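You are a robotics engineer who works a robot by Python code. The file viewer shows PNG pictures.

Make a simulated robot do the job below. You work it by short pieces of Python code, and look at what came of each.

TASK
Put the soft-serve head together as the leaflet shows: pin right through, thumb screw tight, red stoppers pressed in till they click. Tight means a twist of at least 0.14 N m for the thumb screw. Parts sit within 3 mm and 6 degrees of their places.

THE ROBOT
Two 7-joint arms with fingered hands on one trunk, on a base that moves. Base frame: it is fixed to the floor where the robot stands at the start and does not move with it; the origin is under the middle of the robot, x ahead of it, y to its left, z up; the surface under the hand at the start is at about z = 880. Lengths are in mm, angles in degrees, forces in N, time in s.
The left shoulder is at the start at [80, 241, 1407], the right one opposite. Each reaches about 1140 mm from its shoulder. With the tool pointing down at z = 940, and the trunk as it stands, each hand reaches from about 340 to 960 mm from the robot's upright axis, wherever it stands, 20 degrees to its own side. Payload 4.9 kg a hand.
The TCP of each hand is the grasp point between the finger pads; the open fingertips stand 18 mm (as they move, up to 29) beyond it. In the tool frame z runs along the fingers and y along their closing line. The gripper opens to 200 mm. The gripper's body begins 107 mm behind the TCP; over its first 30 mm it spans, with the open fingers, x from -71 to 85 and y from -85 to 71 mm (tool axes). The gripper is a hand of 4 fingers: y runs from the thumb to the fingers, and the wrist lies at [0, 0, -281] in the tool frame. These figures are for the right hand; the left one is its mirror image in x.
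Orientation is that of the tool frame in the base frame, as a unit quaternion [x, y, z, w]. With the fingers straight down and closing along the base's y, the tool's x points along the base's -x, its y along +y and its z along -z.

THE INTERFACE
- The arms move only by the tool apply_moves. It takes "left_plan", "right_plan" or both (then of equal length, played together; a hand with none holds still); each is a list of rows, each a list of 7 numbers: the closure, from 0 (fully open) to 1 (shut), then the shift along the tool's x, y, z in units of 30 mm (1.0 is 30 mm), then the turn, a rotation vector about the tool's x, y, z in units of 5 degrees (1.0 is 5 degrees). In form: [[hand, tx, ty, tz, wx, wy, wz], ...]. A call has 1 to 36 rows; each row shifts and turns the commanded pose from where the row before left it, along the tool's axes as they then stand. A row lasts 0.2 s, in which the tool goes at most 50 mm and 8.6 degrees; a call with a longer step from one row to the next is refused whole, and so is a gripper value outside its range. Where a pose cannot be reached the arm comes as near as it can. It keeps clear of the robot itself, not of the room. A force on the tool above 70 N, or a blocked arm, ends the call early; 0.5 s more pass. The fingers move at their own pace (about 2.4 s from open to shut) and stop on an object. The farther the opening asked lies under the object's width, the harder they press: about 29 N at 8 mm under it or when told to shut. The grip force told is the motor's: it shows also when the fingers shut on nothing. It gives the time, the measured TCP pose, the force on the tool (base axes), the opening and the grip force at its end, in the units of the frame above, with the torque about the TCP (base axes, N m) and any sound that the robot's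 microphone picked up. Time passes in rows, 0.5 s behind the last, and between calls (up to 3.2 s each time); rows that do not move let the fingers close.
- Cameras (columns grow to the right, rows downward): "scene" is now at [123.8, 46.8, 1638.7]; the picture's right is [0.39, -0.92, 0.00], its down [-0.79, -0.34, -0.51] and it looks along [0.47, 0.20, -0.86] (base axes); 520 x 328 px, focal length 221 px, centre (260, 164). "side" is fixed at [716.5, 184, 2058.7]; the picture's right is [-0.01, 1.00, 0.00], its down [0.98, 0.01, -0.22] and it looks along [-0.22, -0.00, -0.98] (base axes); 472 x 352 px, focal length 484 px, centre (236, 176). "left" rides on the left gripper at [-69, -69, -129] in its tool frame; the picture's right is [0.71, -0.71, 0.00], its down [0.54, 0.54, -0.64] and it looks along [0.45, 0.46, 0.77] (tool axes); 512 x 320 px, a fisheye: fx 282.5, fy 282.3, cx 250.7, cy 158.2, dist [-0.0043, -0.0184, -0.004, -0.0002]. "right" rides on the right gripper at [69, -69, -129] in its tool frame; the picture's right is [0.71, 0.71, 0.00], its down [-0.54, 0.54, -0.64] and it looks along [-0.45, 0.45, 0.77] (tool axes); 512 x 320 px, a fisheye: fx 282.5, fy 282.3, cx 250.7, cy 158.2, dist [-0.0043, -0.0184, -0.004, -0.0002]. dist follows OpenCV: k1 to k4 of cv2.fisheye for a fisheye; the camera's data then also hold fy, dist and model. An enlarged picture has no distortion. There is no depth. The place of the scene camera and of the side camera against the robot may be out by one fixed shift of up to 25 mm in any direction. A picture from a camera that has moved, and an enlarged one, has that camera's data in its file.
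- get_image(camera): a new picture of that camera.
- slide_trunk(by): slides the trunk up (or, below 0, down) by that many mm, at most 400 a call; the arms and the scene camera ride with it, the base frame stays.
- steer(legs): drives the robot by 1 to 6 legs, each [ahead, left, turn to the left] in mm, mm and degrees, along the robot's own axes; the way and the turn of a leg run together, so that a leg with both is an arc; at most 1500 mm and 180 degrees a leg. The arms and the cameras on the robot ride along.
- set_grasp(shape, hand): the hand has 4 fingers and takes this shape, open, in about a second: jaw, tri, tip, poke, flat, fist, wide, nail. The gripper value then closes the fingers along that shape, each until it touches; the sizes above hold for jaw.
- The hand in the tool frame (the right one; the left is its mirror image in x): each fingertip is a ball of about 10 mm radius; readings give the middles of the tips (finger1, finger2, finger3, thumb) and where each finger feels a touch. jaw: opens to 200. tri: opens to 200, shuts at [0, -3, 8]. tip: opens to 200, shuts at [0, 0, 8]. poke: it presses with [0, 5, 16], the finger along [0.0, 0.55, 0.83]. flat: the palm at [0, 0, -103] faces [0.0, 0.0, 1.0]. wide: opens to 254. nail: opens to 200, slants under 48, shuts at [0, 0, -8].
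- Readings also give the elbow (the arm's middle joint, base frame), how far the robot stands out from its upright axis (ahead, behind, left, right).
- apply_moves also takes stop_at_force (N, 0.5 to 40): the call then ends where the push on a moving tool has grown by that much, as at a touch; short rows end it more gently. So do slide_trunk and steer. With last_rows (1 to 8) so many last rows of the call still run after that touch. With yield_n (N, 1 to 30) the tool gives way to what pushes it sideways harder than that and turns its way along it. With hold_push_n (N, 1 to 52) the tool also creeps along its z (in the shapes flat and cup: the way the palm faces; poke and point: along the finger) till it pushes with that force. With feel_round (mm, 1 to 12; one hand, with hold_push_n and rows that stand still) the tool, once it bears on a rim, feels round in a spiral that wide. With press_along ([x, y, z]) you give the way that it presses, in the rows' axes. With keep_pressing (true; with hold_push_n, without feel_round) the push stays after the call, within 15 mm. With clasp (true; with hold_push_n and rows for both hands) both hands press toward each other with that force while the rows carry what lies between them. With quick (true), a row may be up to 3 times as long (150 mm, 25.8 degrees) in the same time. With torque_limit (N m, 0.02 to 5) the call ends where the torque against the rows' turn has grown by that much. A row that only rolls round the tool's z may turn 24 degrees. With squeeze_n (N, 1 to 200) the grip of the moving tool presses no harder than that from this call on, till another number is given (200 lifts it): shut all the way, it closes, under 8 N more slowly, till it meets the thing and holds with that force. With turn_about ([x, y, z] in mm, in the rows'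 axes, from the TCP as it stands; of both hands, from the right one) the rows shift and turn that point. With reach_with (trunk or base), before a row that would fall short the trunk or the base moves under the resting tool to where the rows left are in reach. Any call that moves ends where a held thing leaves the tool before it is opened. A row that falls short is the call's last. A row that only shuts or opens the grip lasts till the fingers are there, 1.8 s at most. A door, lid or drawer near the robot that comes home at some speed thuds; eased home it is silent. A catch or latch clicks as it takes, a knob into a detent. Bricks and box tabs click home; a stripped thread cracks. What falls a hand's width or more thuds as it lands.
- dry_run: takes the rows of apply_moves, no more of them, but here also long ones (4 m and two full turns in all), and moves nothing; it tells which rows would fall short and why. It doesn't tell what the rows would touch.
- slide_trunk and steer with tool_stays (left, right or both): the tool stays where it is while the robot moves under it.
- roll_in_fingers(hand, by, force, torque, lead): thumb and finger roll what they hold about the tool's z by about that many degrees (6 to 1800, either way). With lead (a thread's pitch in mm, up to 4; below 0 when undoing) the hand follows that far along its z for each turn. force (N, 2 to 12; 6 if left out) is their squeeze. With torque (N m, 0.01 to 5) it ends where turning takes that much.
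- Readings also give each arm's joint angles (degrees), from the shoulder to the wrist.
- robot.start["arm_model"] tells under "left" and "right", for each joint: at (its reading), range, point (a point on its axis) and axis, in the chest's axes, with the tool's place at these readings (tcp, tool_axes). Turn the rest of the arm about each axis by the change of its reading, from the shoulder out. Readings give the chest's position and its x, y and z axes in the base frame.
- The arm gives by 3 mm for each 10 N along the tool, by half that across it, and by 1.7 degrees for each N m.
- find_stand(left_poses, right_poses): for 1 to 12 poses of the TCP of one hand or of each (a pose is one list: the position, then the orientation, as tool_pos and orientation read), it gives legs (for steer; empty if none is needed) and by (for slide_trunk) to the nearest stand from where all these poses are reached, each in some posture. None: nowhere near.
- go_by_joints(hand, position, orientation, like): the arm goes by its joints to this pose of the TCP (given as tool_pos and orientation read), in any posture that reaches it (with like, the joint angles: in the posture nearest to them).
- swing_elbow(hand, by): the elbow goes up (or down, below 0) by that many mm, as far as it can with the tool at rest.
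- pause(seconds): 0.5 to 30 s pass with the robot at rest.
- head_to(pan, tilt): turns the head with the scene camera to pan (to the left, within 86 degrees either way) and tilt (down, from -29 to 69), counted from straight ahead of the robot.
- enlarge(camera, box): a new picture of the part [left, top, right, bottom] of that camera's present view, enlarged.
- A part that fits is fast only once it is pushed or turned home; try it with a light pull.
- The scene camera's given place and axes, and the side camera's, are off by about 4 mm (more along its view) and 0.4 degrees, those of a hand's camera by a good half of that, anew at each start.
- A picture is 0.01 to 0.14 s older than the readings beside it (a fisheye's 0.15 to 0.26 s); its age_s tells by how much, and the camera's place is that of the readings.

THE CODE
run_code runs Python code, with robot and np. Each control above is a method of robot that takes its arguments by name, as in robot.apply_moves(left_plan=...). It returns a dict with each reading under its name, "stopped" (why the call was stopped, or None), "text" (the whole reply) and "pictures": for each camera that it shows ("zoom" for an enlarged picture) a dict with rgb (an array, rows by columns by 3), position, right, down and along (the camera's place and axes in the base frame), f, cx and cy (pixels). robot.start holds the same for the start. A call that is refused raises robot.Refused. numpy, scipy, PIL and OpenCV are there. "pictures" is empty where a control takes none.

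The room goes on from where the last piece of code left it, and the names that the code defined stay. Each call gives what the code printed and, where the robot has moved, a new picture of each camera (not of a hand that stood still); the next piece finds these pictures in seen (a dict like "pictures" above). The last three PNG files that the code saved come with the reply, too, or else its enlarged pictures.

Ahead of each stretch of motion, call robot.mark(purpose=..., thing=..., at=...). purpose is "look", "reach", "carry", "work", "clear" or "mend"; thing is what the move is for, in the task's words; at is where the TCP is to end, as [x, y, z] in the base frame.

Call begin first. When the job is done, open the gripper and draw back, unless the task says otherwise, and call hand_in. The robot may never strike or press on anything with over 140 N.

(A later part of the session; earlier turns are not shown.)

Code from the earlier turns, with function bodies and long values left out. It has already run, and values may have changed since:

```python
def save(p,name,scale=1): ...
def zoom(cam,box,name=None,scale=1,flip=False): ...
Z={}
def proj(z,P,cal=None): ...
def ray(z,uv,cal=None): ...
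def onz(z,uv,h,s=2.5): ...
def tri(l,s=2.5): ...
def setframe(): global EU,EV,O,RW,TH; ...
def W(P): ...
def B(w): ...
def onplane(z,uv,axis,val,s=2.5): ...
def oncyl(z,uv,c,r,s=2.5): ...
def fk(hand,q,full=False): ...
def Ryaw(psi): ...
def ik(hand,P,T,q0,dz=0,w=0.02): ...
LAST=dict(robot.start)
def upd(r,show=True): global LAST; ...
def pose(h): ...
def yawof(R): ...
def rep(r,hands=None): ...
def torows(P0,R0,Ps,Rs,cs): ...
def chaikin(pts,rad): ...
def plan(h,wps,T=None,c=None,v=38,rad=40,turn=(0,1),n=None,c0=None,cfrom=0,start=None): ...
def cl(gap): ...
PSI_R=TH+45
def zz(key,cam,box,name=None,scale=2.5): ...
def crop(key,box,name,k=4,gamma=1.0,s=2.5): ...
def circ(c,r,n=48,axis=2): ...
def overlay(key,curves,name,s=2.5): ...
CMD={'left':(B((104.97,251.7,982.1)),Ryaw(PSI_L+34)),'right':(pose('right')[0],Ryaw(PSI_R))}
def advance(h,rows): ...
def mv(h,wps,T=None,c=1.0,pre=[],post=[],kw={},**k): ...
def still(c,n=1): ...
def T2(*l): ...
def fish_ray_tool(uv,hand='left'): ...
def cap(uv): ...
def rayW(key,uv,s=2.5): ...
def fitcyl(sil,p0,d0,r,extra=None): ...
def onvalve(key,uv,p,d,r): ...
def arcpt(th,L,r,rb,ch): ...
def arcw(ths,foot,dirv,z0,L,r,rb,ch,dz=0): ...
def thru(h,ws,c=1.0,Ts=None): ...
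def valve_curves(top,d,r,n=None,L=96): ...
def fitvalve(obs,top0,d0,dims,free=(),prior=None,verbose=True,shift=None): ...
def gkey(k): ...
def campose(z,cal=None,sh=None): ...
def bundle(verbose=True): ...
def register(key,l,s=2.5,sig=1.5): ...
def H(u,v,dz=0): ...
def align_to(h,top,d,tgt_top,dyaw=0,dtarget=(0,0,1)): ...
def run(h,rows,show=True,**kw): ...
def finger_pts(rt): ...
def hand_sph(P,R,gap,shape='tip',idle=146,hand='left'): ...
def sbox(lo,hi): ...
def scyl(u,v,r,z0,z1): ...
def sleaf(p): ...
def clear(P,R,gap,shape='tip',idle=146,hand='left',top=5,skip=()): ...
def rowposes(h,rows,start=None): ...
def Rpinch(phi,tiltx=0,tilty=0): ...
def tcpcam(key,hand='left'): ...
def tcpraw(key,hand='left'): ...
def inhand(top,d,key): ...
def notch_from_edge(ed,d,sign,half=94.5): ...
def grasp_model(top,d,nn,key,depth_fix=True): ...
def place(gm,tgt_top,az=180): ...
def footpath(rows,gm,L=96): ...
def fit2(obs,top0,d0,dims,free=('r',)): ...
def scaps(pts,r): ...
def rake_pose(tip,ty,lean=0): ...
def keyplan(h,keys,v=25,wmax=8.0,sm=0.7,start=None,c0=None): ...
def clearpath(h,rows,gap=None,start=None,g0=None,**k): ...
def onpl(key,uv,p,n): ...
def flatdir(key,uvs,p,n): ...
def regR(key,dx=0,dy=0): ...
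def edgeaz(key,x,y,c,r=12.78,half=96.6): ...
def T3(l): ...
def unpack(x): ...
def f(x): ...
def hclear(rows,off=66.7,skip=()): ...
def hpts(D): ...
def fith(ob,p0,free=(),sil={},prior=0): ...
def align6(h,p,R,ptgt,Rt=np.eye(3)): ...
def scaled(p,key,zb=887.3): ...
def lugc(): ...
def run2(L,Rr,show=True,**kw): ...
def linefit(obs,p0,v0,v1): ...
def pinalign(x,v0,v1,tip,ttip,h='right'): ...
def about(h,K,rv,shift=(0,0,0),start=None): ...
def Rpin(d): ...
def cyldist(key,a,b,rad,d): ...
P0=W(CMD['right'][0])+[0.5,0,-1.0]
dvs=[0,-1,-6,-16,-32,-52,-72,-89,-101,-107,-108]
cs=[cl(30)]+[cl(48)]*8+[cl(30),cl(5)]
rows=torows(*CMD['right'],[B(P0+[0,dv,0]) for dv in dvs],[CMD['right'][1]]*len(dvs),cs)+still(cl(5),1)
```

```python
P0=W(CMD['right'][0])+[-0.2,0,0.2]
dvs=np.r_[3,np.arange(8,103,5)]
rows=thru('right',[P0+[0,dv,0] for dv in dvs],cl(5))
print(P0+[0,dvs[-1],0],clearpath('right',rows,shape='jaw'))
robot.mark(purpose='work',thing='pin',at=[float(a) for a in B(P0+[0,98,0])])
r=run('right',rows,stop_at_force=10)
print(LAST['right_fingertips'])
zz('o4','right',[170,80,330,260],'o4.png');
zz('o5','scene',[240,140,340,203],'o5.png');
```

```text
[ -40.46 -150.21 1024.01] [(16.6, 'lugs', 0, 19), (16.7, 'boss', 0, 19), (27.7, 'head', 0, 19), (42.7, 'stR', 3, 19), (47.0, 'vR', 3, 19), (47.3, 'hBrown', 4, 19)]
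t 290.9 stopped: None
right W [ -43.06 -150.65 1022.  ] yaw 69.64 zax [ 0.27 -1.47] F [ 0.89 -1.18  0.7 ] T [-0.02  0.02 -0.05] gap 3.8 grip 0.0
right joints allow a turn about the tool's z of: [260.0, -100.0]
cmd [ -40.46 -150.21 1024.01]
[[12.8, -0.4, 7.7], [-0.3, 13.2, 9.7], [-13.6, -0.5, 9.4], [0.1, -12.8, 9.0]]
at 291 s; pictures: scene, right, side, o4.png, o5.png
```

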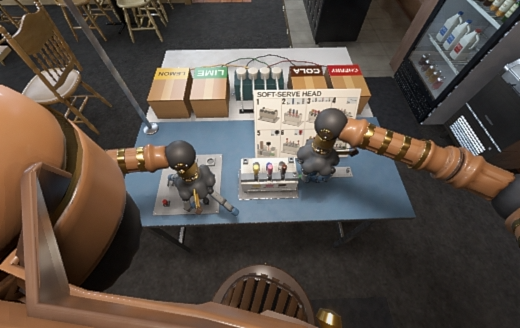

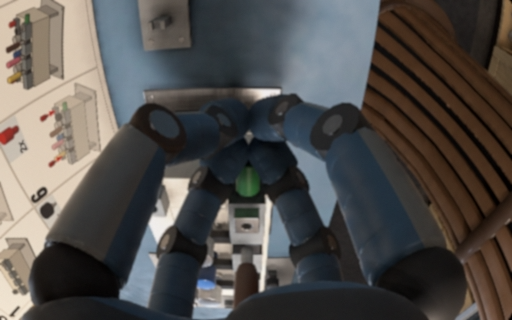

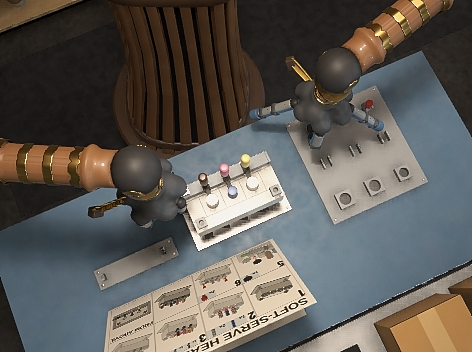

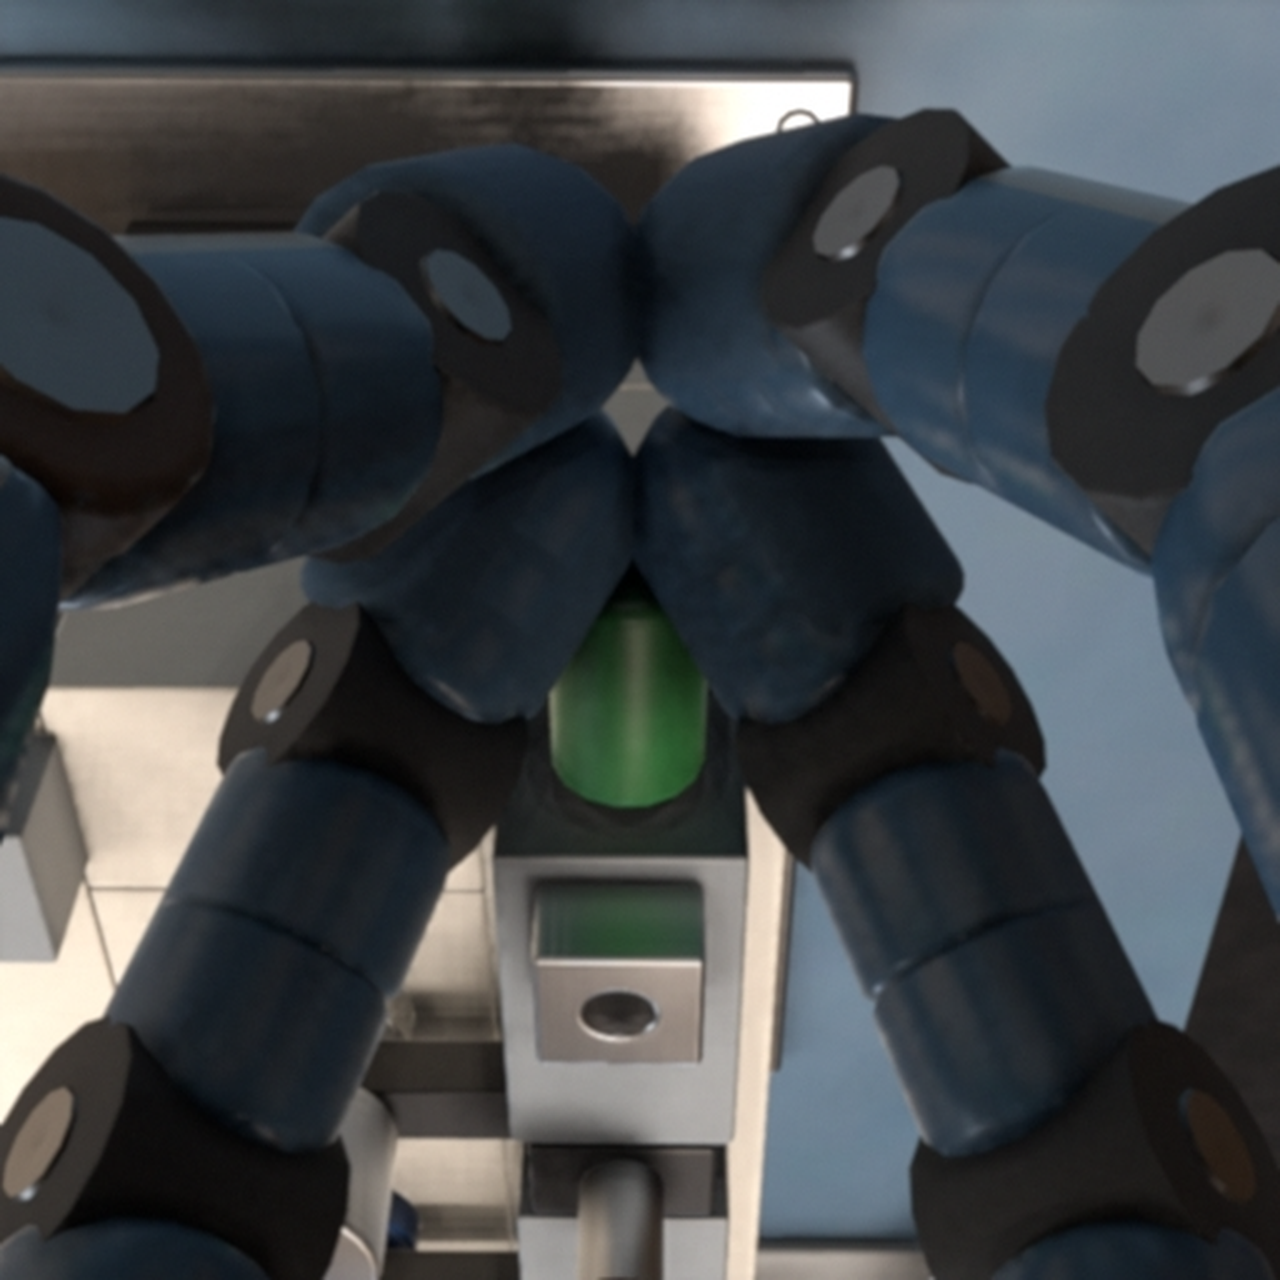

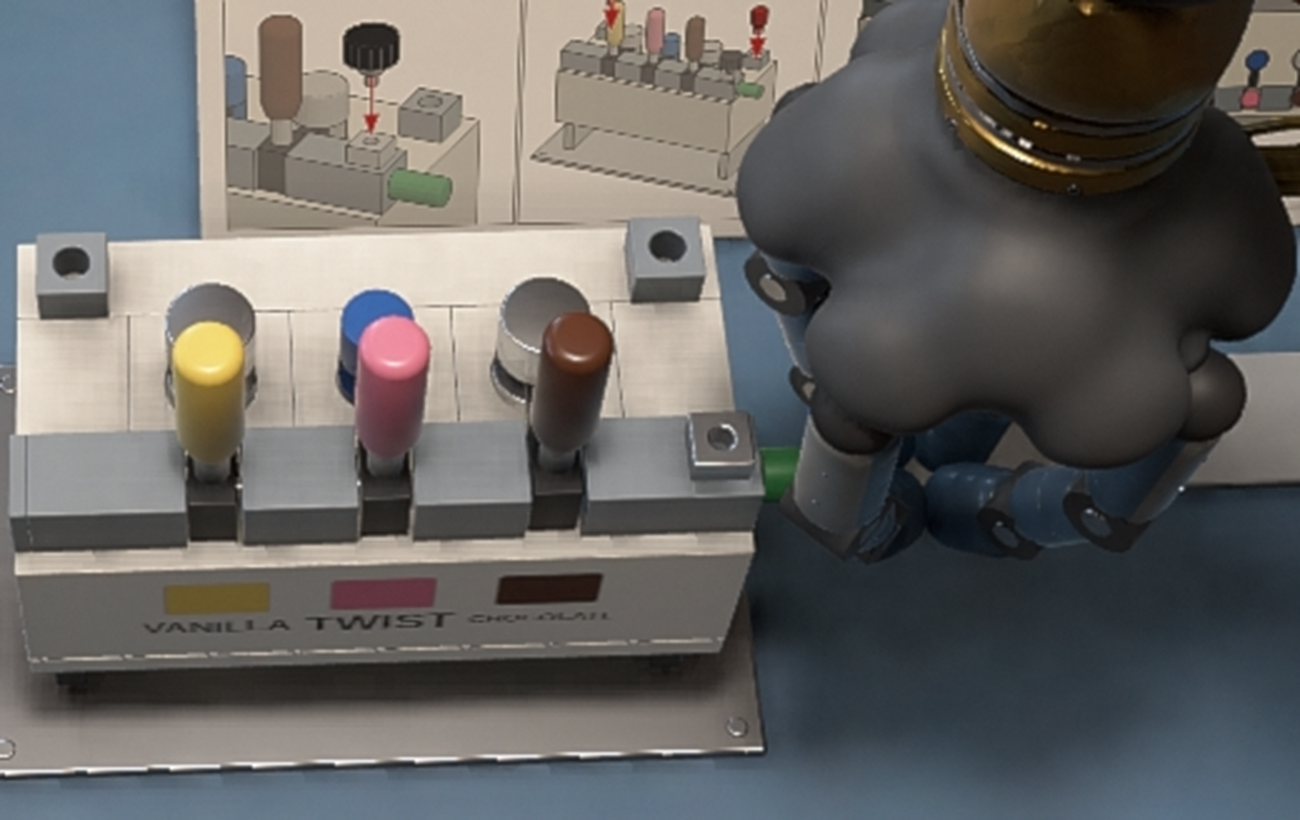

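```python
P0=W(CMD['right'][0])
rows=thru('right',[P0+[0,dv,0] for dv in np.arange(1.5,10,1.5)],cl(5))
robot.mark(purpose='work',thing='pin',at=[float(a) for a in B(P0+[0,5,0])])
r=run('right',rows,stop_at_force=5)
print(LAST['right_fingertips'])
zz('o4','right',[170,80,330,260],'o4.png');
zz('o5','scene',[280,160,320,185],'o5.png');
```

```text
t 292.9 stopped: stopped in row 6 (right hand): the force on the tool changed by as much as was asked; the commanded pose now lies on the row's line, as far along as the tool got
right W [ -42.14 -145.24 1021.  ] yaw 69.48 zax [ 0.24 -1.35] F [ 0.48 -4.73  0.4 ] T [-0.08  0.    0.02] gap 5.7 grip 0.1
right_touch: [-, [-4.1, 14.6, 7.8], [-14.3, 2.7, 7.4], -]
right joints allow a turn about the tool's z of: [260.0, -100.0]
stopped in row 6 (right hand): the force on the tool changed by as much as was asked; the commanded pose now lies on the row's line, as far along as the tool got
cmd [ -40.46 -145.24 1024.01]
[[12.1, -0.3, 9.2], [0.2, 11.7, 8.1], [-13.2, -1.0, 7.8], [0.1, -12.8, 9.0]]
at 293 s; pictures: scene, right, side, o4.png, o5.png
```

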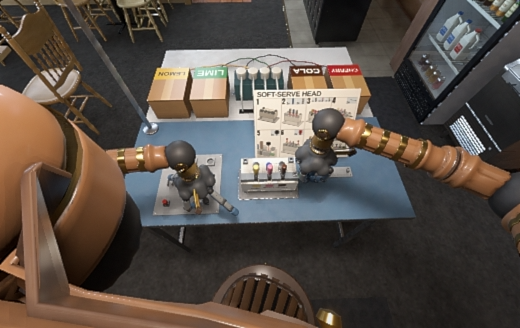

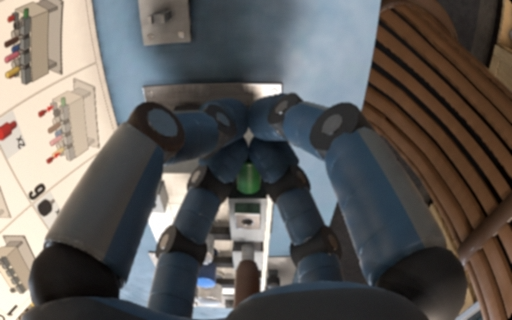

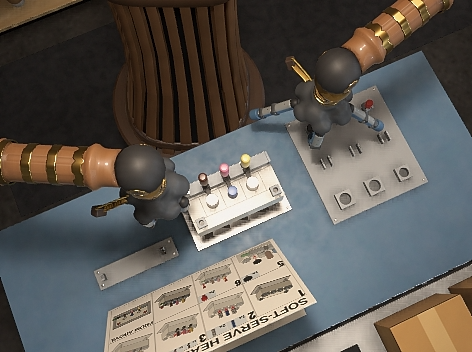

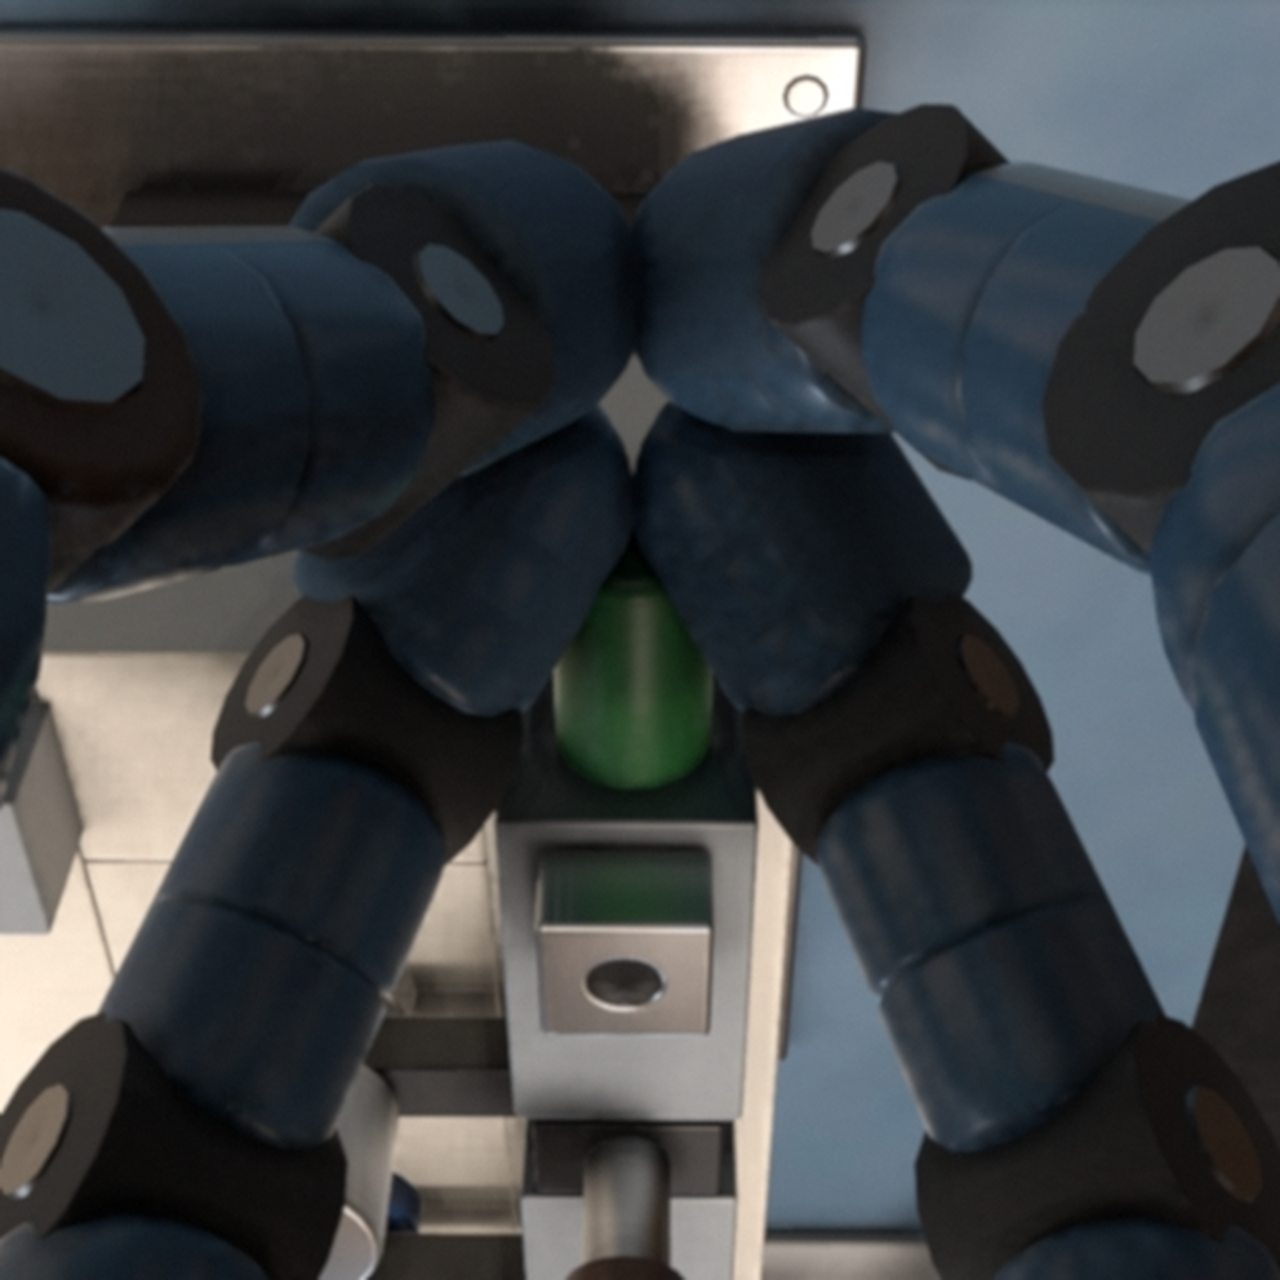

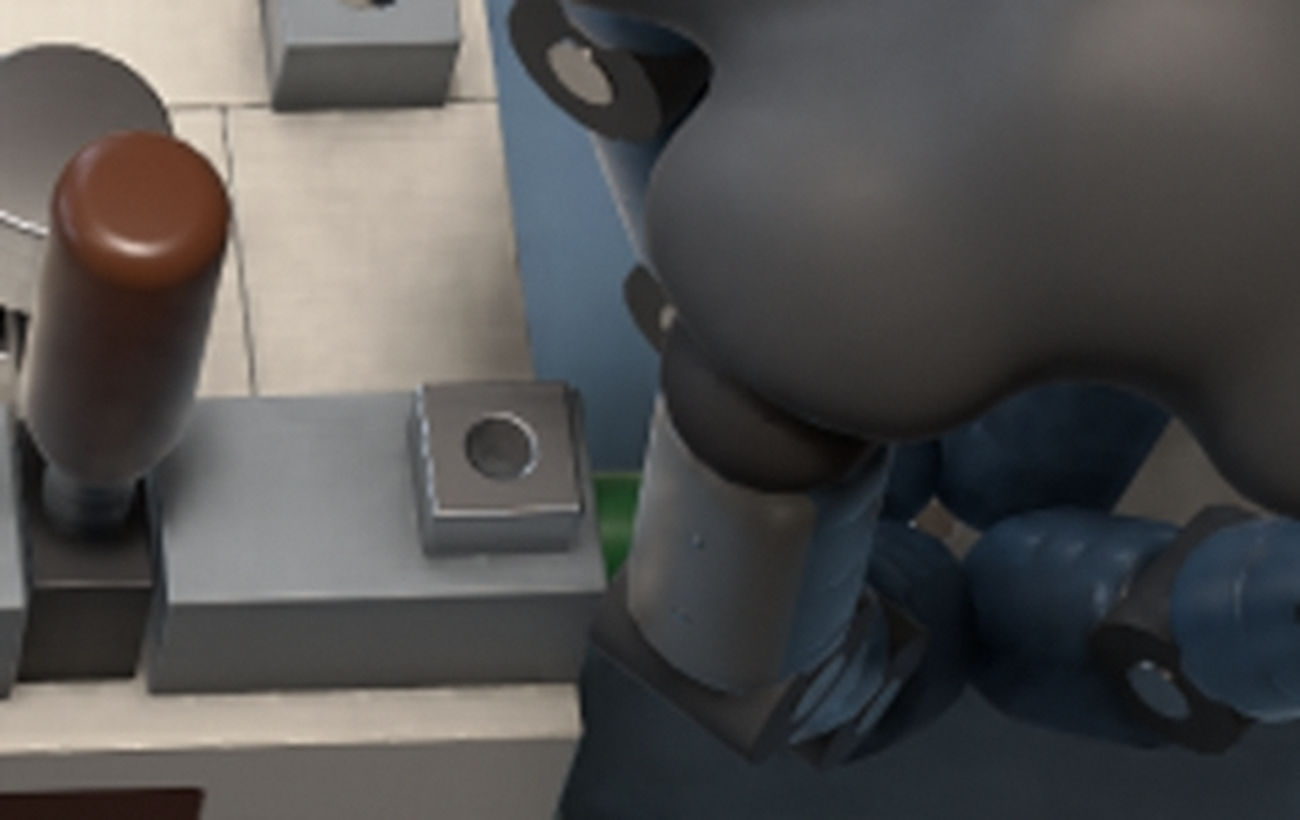

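```python
zz('t2','left',[190,60,310,180],'t2.png');
print(tcpcam('t2','left'),W(pose('left')[0]),W(CMD['left'][0]),LAST['left_fingertips'],LAST['left_finger_gap'])
zz('t3','scene',[150,180,230,230],'t3.png');
zz('t4','side',[320,90,400,150],'t4.png');
```

```text
[-86.84 250.25 959.44] [-86.11 250.2  959.6 ] [-85.6 250.2 955. ] [[-142.8, -1.1, -10.8], [-0.1, 31.0, 8.4], [146.2, -0.1, -12.8], [-0.2, -32.1, 8.5]] 44.6
at 293 s; pictures: t2.png, t3.png, t4.png
```

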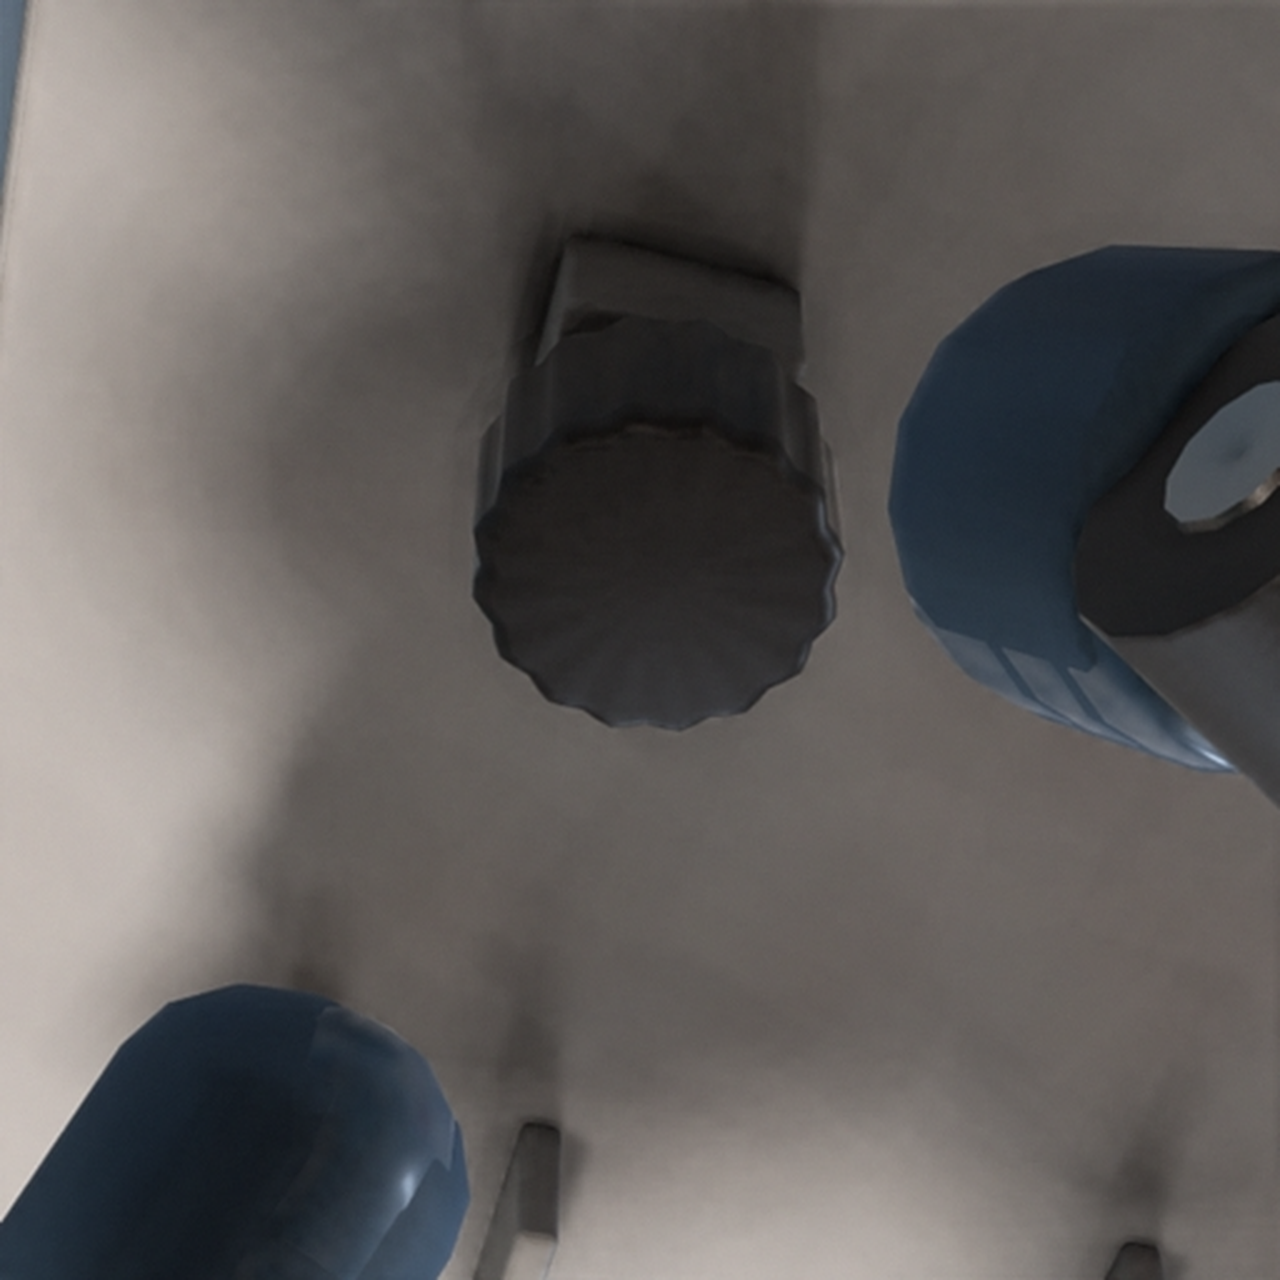

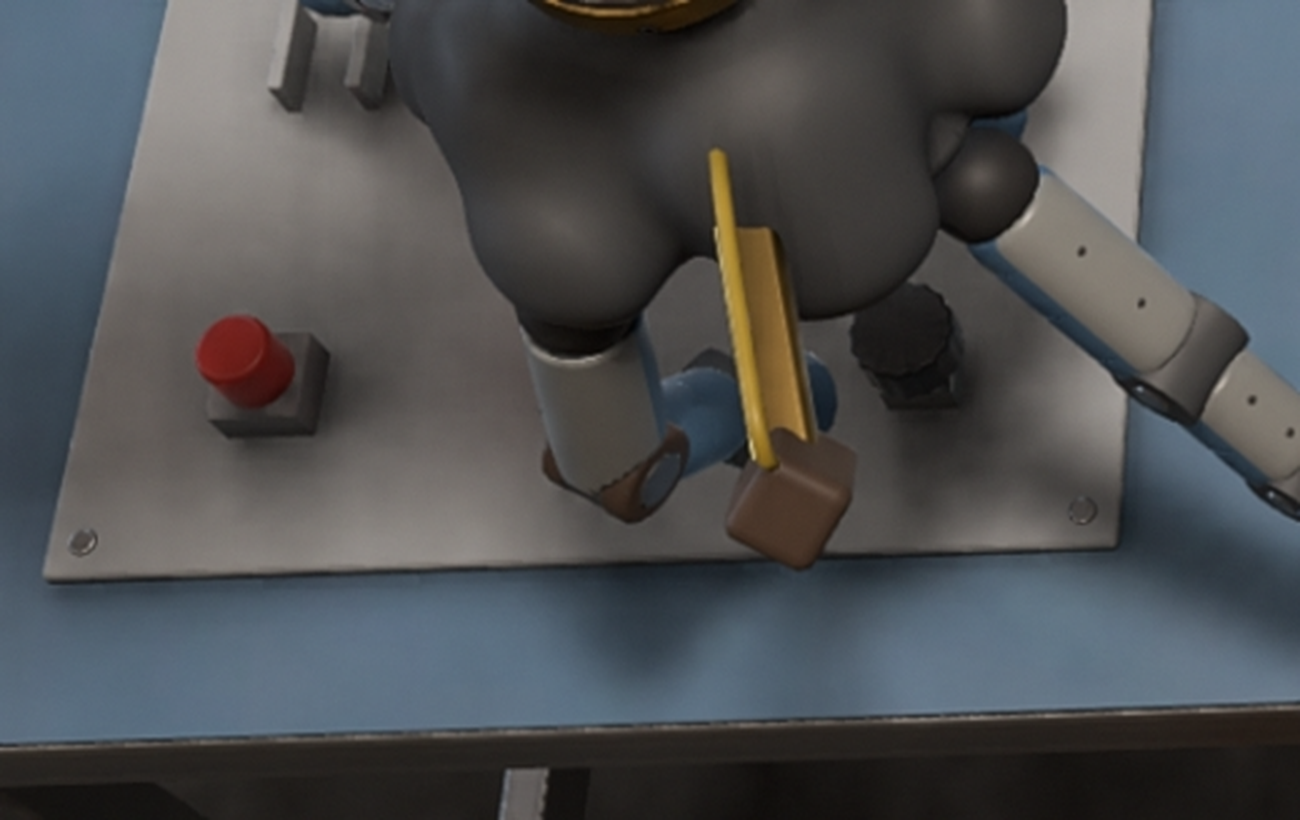

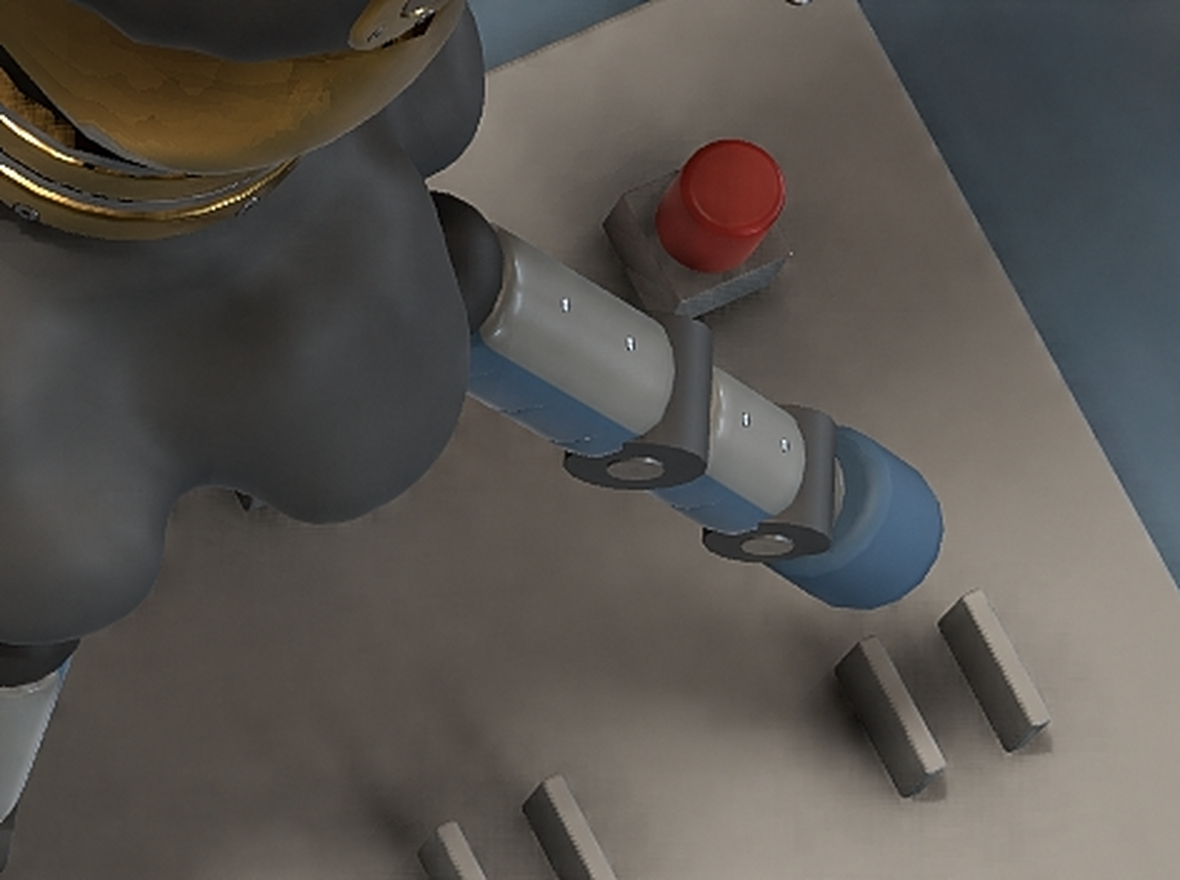

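```python
print(T3([('t2',(659,578)),('t3',(903,326))]))
for zv in [918,920,922]:
    c=onplane(Z['t2'],(659,578),2,zv);a=onplane(Z['t2'],(474,585),2,zv);b=onplane(Z['t2'],(845,555),2,zv);n=onplane(Z['t2'],(660,425),2,zv);f_=onplane(Z['t2'],(660,729),2,zv)
    print(zv,c,np.linalg.norm(a-b),(a+b)/2,(n+f_)/2,np.linalg.norm(n-f_))
n=onplane(Z['t2'],(660,425),2,920);print(n,onplane(Z['t2'],(660,318),0,n[0]))
print(onplane(Z['t2'],(570,235),2,887.3),onplane(Z['t2'],(799,289),2,887.3))
for k in Z:
    pass
zz('t5','scene',[256,128,286,150],'t5.png');
```

```text
(array([-80.54, 252.43, 911.46]), array([0.57, 0.57]))
918 [-83.94 251.89 918.  ] 25.545766537744953 [-84.54 251.71 918.  ] [-83.57 252.06 918.  ] 24.013637954113868
920 [-85.09 251.57 920.  ] 25.245317867945225 [-85.68 251.39 920.  ] [-84.73 251.73 920.  ] 23.731208943040553
922 [-86.24 251.25 922.  ] 24.944869198145547 [-86.82 251.07 922.  ] [-85.88 251.41 922.  ] 23.448779931967252
[-96.18 248.63 920.  ] [-96.18 248.7  904.4 ]
[-92.9  242.71 887.3 ] [-93.21 260.44 887.3 ]
at 293 s; pictures: t5.png
```

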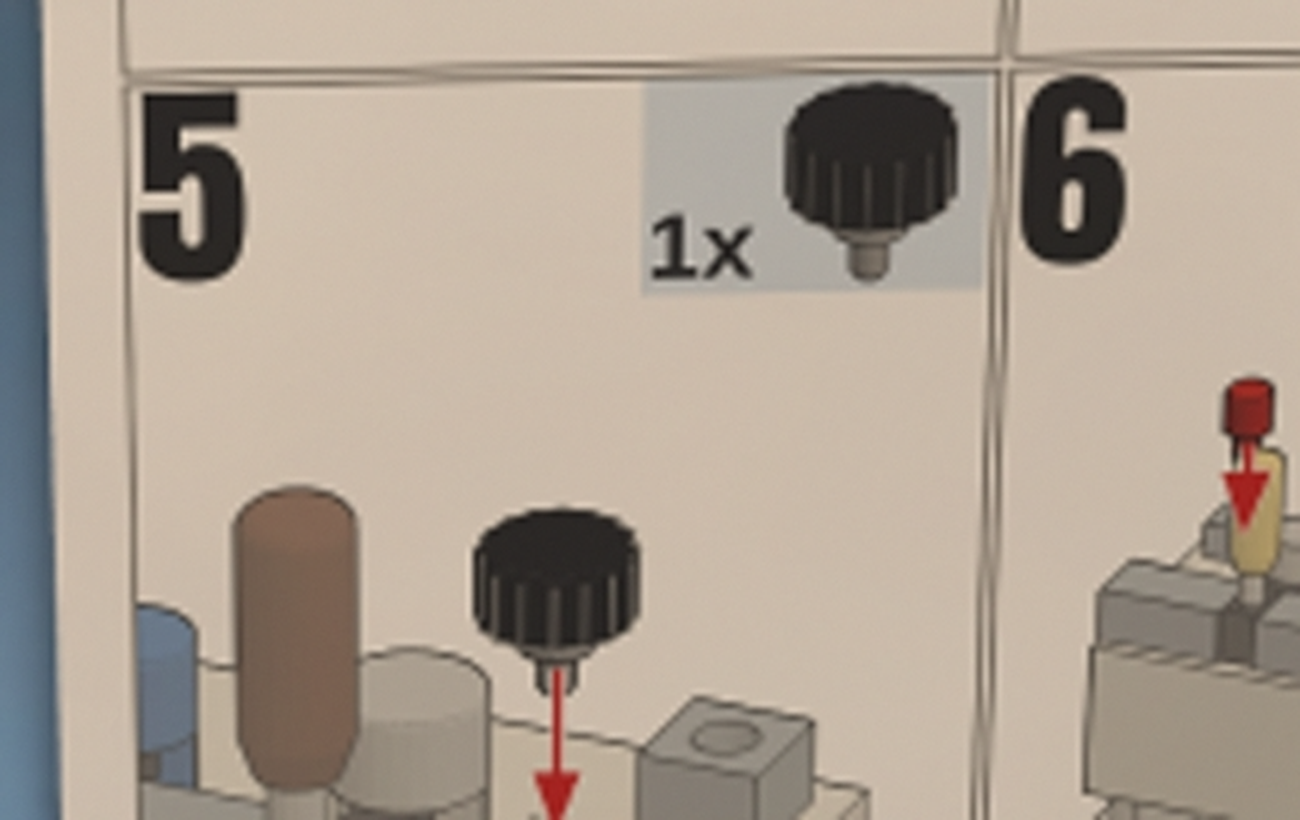

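```python
PR=np.array([-70,-400,1090.])
Rr=plan('right',[[-40.5,-215,1026],PR],Ryaw(PSI_R-10),cl(70),v=40,rad=40,start=CMD['right'],c0=cl(5),cfrom=0.15,turn=(0.2,1))
PL=W(CMD['left'][0])+[1.25,1.1,0];PL[2]=920
Lr=plan('left',[PL+[0,0,20],PL],None,cl(44),n=len(Rr),start=CMD['left'])
print(len(Rr),clearpath('right',Rr,shape='jaw'));print(clearpath('left',Lr,skip=('screw',)))
print(robot.dry_run(left_plan=Lr,right_plan=Rr)['text'][:200])
robot.mark(purpose='reach',thing='thumb screw',at=[float(a) for a in B(PL)])
r=run2(Lr,Rr)
zz('t6','left',[190,70,310,190],'t6.png');
print(tcpcam('t6','left'),LAST['left_fingertips'])
zz('t7','side',[160,165,220,210],'t7.png');
```

```text
9 [(22.5, 'boss', 0, 0), (22.9, 'lugs', 0, 0), (33.9, 'head', 0, 0), (45.9, 'stR', 3, 0), (51.5, 'hBrown', 4, 0), (52.8, 'vR', 3, 0)]
[(13.7, 'plate', 0, 8), (18.0, 'table', 0, 8), (42.1, 'red2', 1, 8), (57.6, 'red1', 2, 8), (73.4, 'lugs', 4, 8), (78.2, 'headbase', 3, 8)]
every row is in reach
left fingertips at the last pose, as now bent (base frame): [[325.0, 238.0, 935.0], [370.0, 377.0, 917.0], [352.0, 526.0, 938.0], [307.0, 383.0, 916.0]]
right fingertips at the l
t 295.1 stopped: None
left W [-84.83 251.81 925.3 ] yaw -95.43 zax [0.22 0.07] F [-0.64 -0.92 -0.9 ] T [0.   0.03 0.  ] gap 44.6 grip 0.0
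right W [ -72.66 -400.8  1085.6 ] yaw 59.75 zax [0.29 0.6 ] F [ 0.6  0.6 -0.9] T [0.03 0.03 0.  ] gap 69.7 grip 0.0
left joints allow a turn about the tool's z of: [240.0, -130.0]
right joints allow a turn about the tool's z of: [270.0, -80.0]
cmd [-84.35 251.3  920.  ] [ -70. -400. 1090.]
[-83.39 250.11 926.54] [[-142.8, -1.1, -10.8], [-0.1, 31.0, 8.4], [146.2, -0.1, -12.8], [-0.2, -32.1, 8.5]]
at 295 s; pictures: scene, right, left, side, t6.png, t7.png
```

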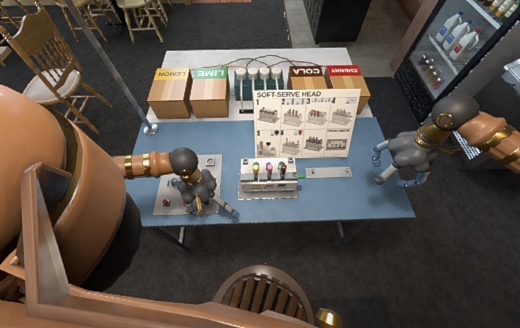

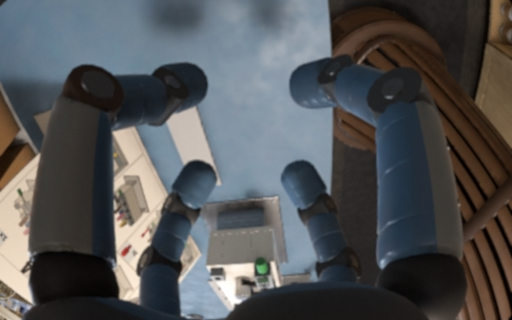

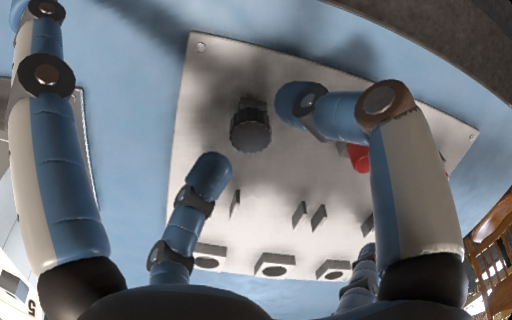

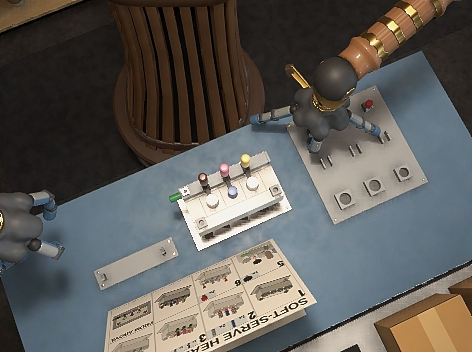

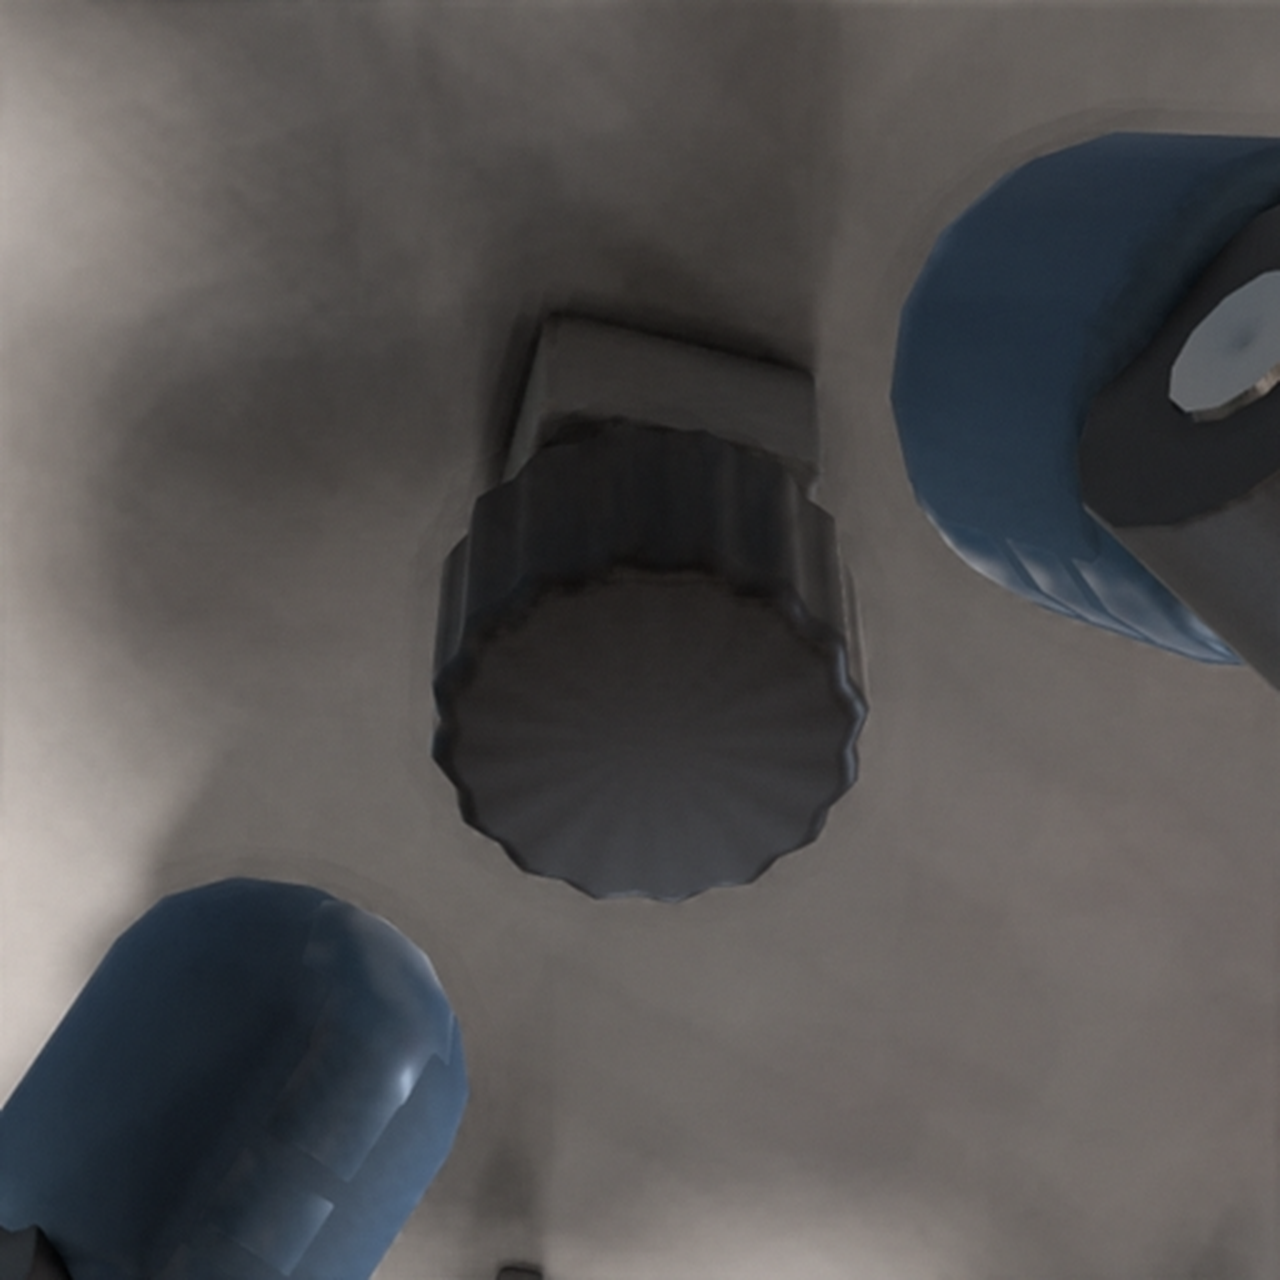

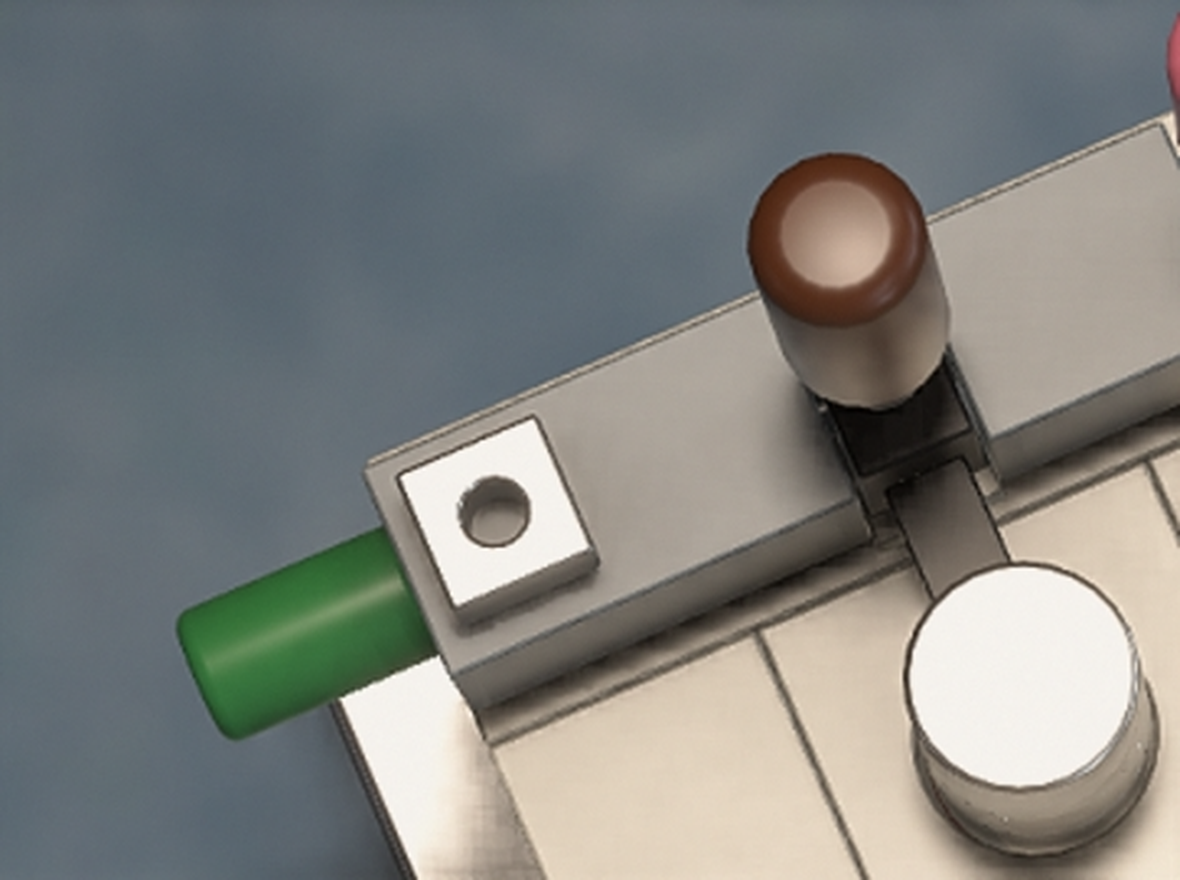

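```python
for zv in [916,918,920,922]:
    k='t6';c=onplane(Z[k],(651,733),2,zv);a=onplane(Z[k],(432,750),2,zv);b=onplane(Z[k],(869,713),2,zv);n=onplane(Z[k],(655,565),2,zv);f_=onplane(Z[k],(655,902),2,zv)
    print(zv,c,np.linalg.norm(a-b),(a+b)/2,(n+f_)/2,np.linalg.norm(n-f_))
print(T3([('t2',(659,576)),('t6',(651,733))]))
print(onplane(Z[k],(546,315),2,887.3),onplane(Z[k],(815,370),2,887.3))
n=onplane(Z[k],(655,565),2,919);print(n,onplane(Z[k],(655,424),0,n[0]))
# where the pinch centre is in this picture
P=pose('left');tc=tcpcam(k,'left');az=np.radians(15)
pc=tc+1.4*np.array([np.cos(az),np.sin(az),0])+[0,0,-8]
dy=P[1][:,1]@RW
overlay(k,[np.array([pc+dy*32,pc-dy*32]),(circ(pc+dy*32,10),'red'),(circ(pc-dy*32,10),'red'),(np.array([pc+[0,0,5],pc-[0,0,15]]),'yellow')],'a.png')
print(pc)
```

```text
916 [-80.77 251.04 916.  ] 26.27136661016168 [-80.84 250.92 916.  ] [-80.23 251.43 916.  ] 24.893257291322357
918 [-82.17 250.66 918.  ] 25.89377432151802 [-82.24 250.54 918.  ] [-81.64 251.05 918.  ] 24.535472249839618
920 [-83.57 250.28 920.  ] 25.5161820328744 [-83.64 250.16 920.  ] [-83.05 250.66 920.  ] 24.177687208356858
922 [-84.96 249.9  922.  ] 25.138589744230796 [-85.04 249.78 922.  ] [-84.45 250.27 922.  ] 23.819902166874105
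(array([-91.02, 249.08, 930.4 ]), array([0.8, 0.8]))
[-91.08 241.27 887.3 ] [-91.78 259.25 887.3 ]
[-94.1  247.67 919.  ] [-94.1  247.71 903.4 ]
[-82.04 250.47 918.54]
at 295 s; pictures: a.png
```

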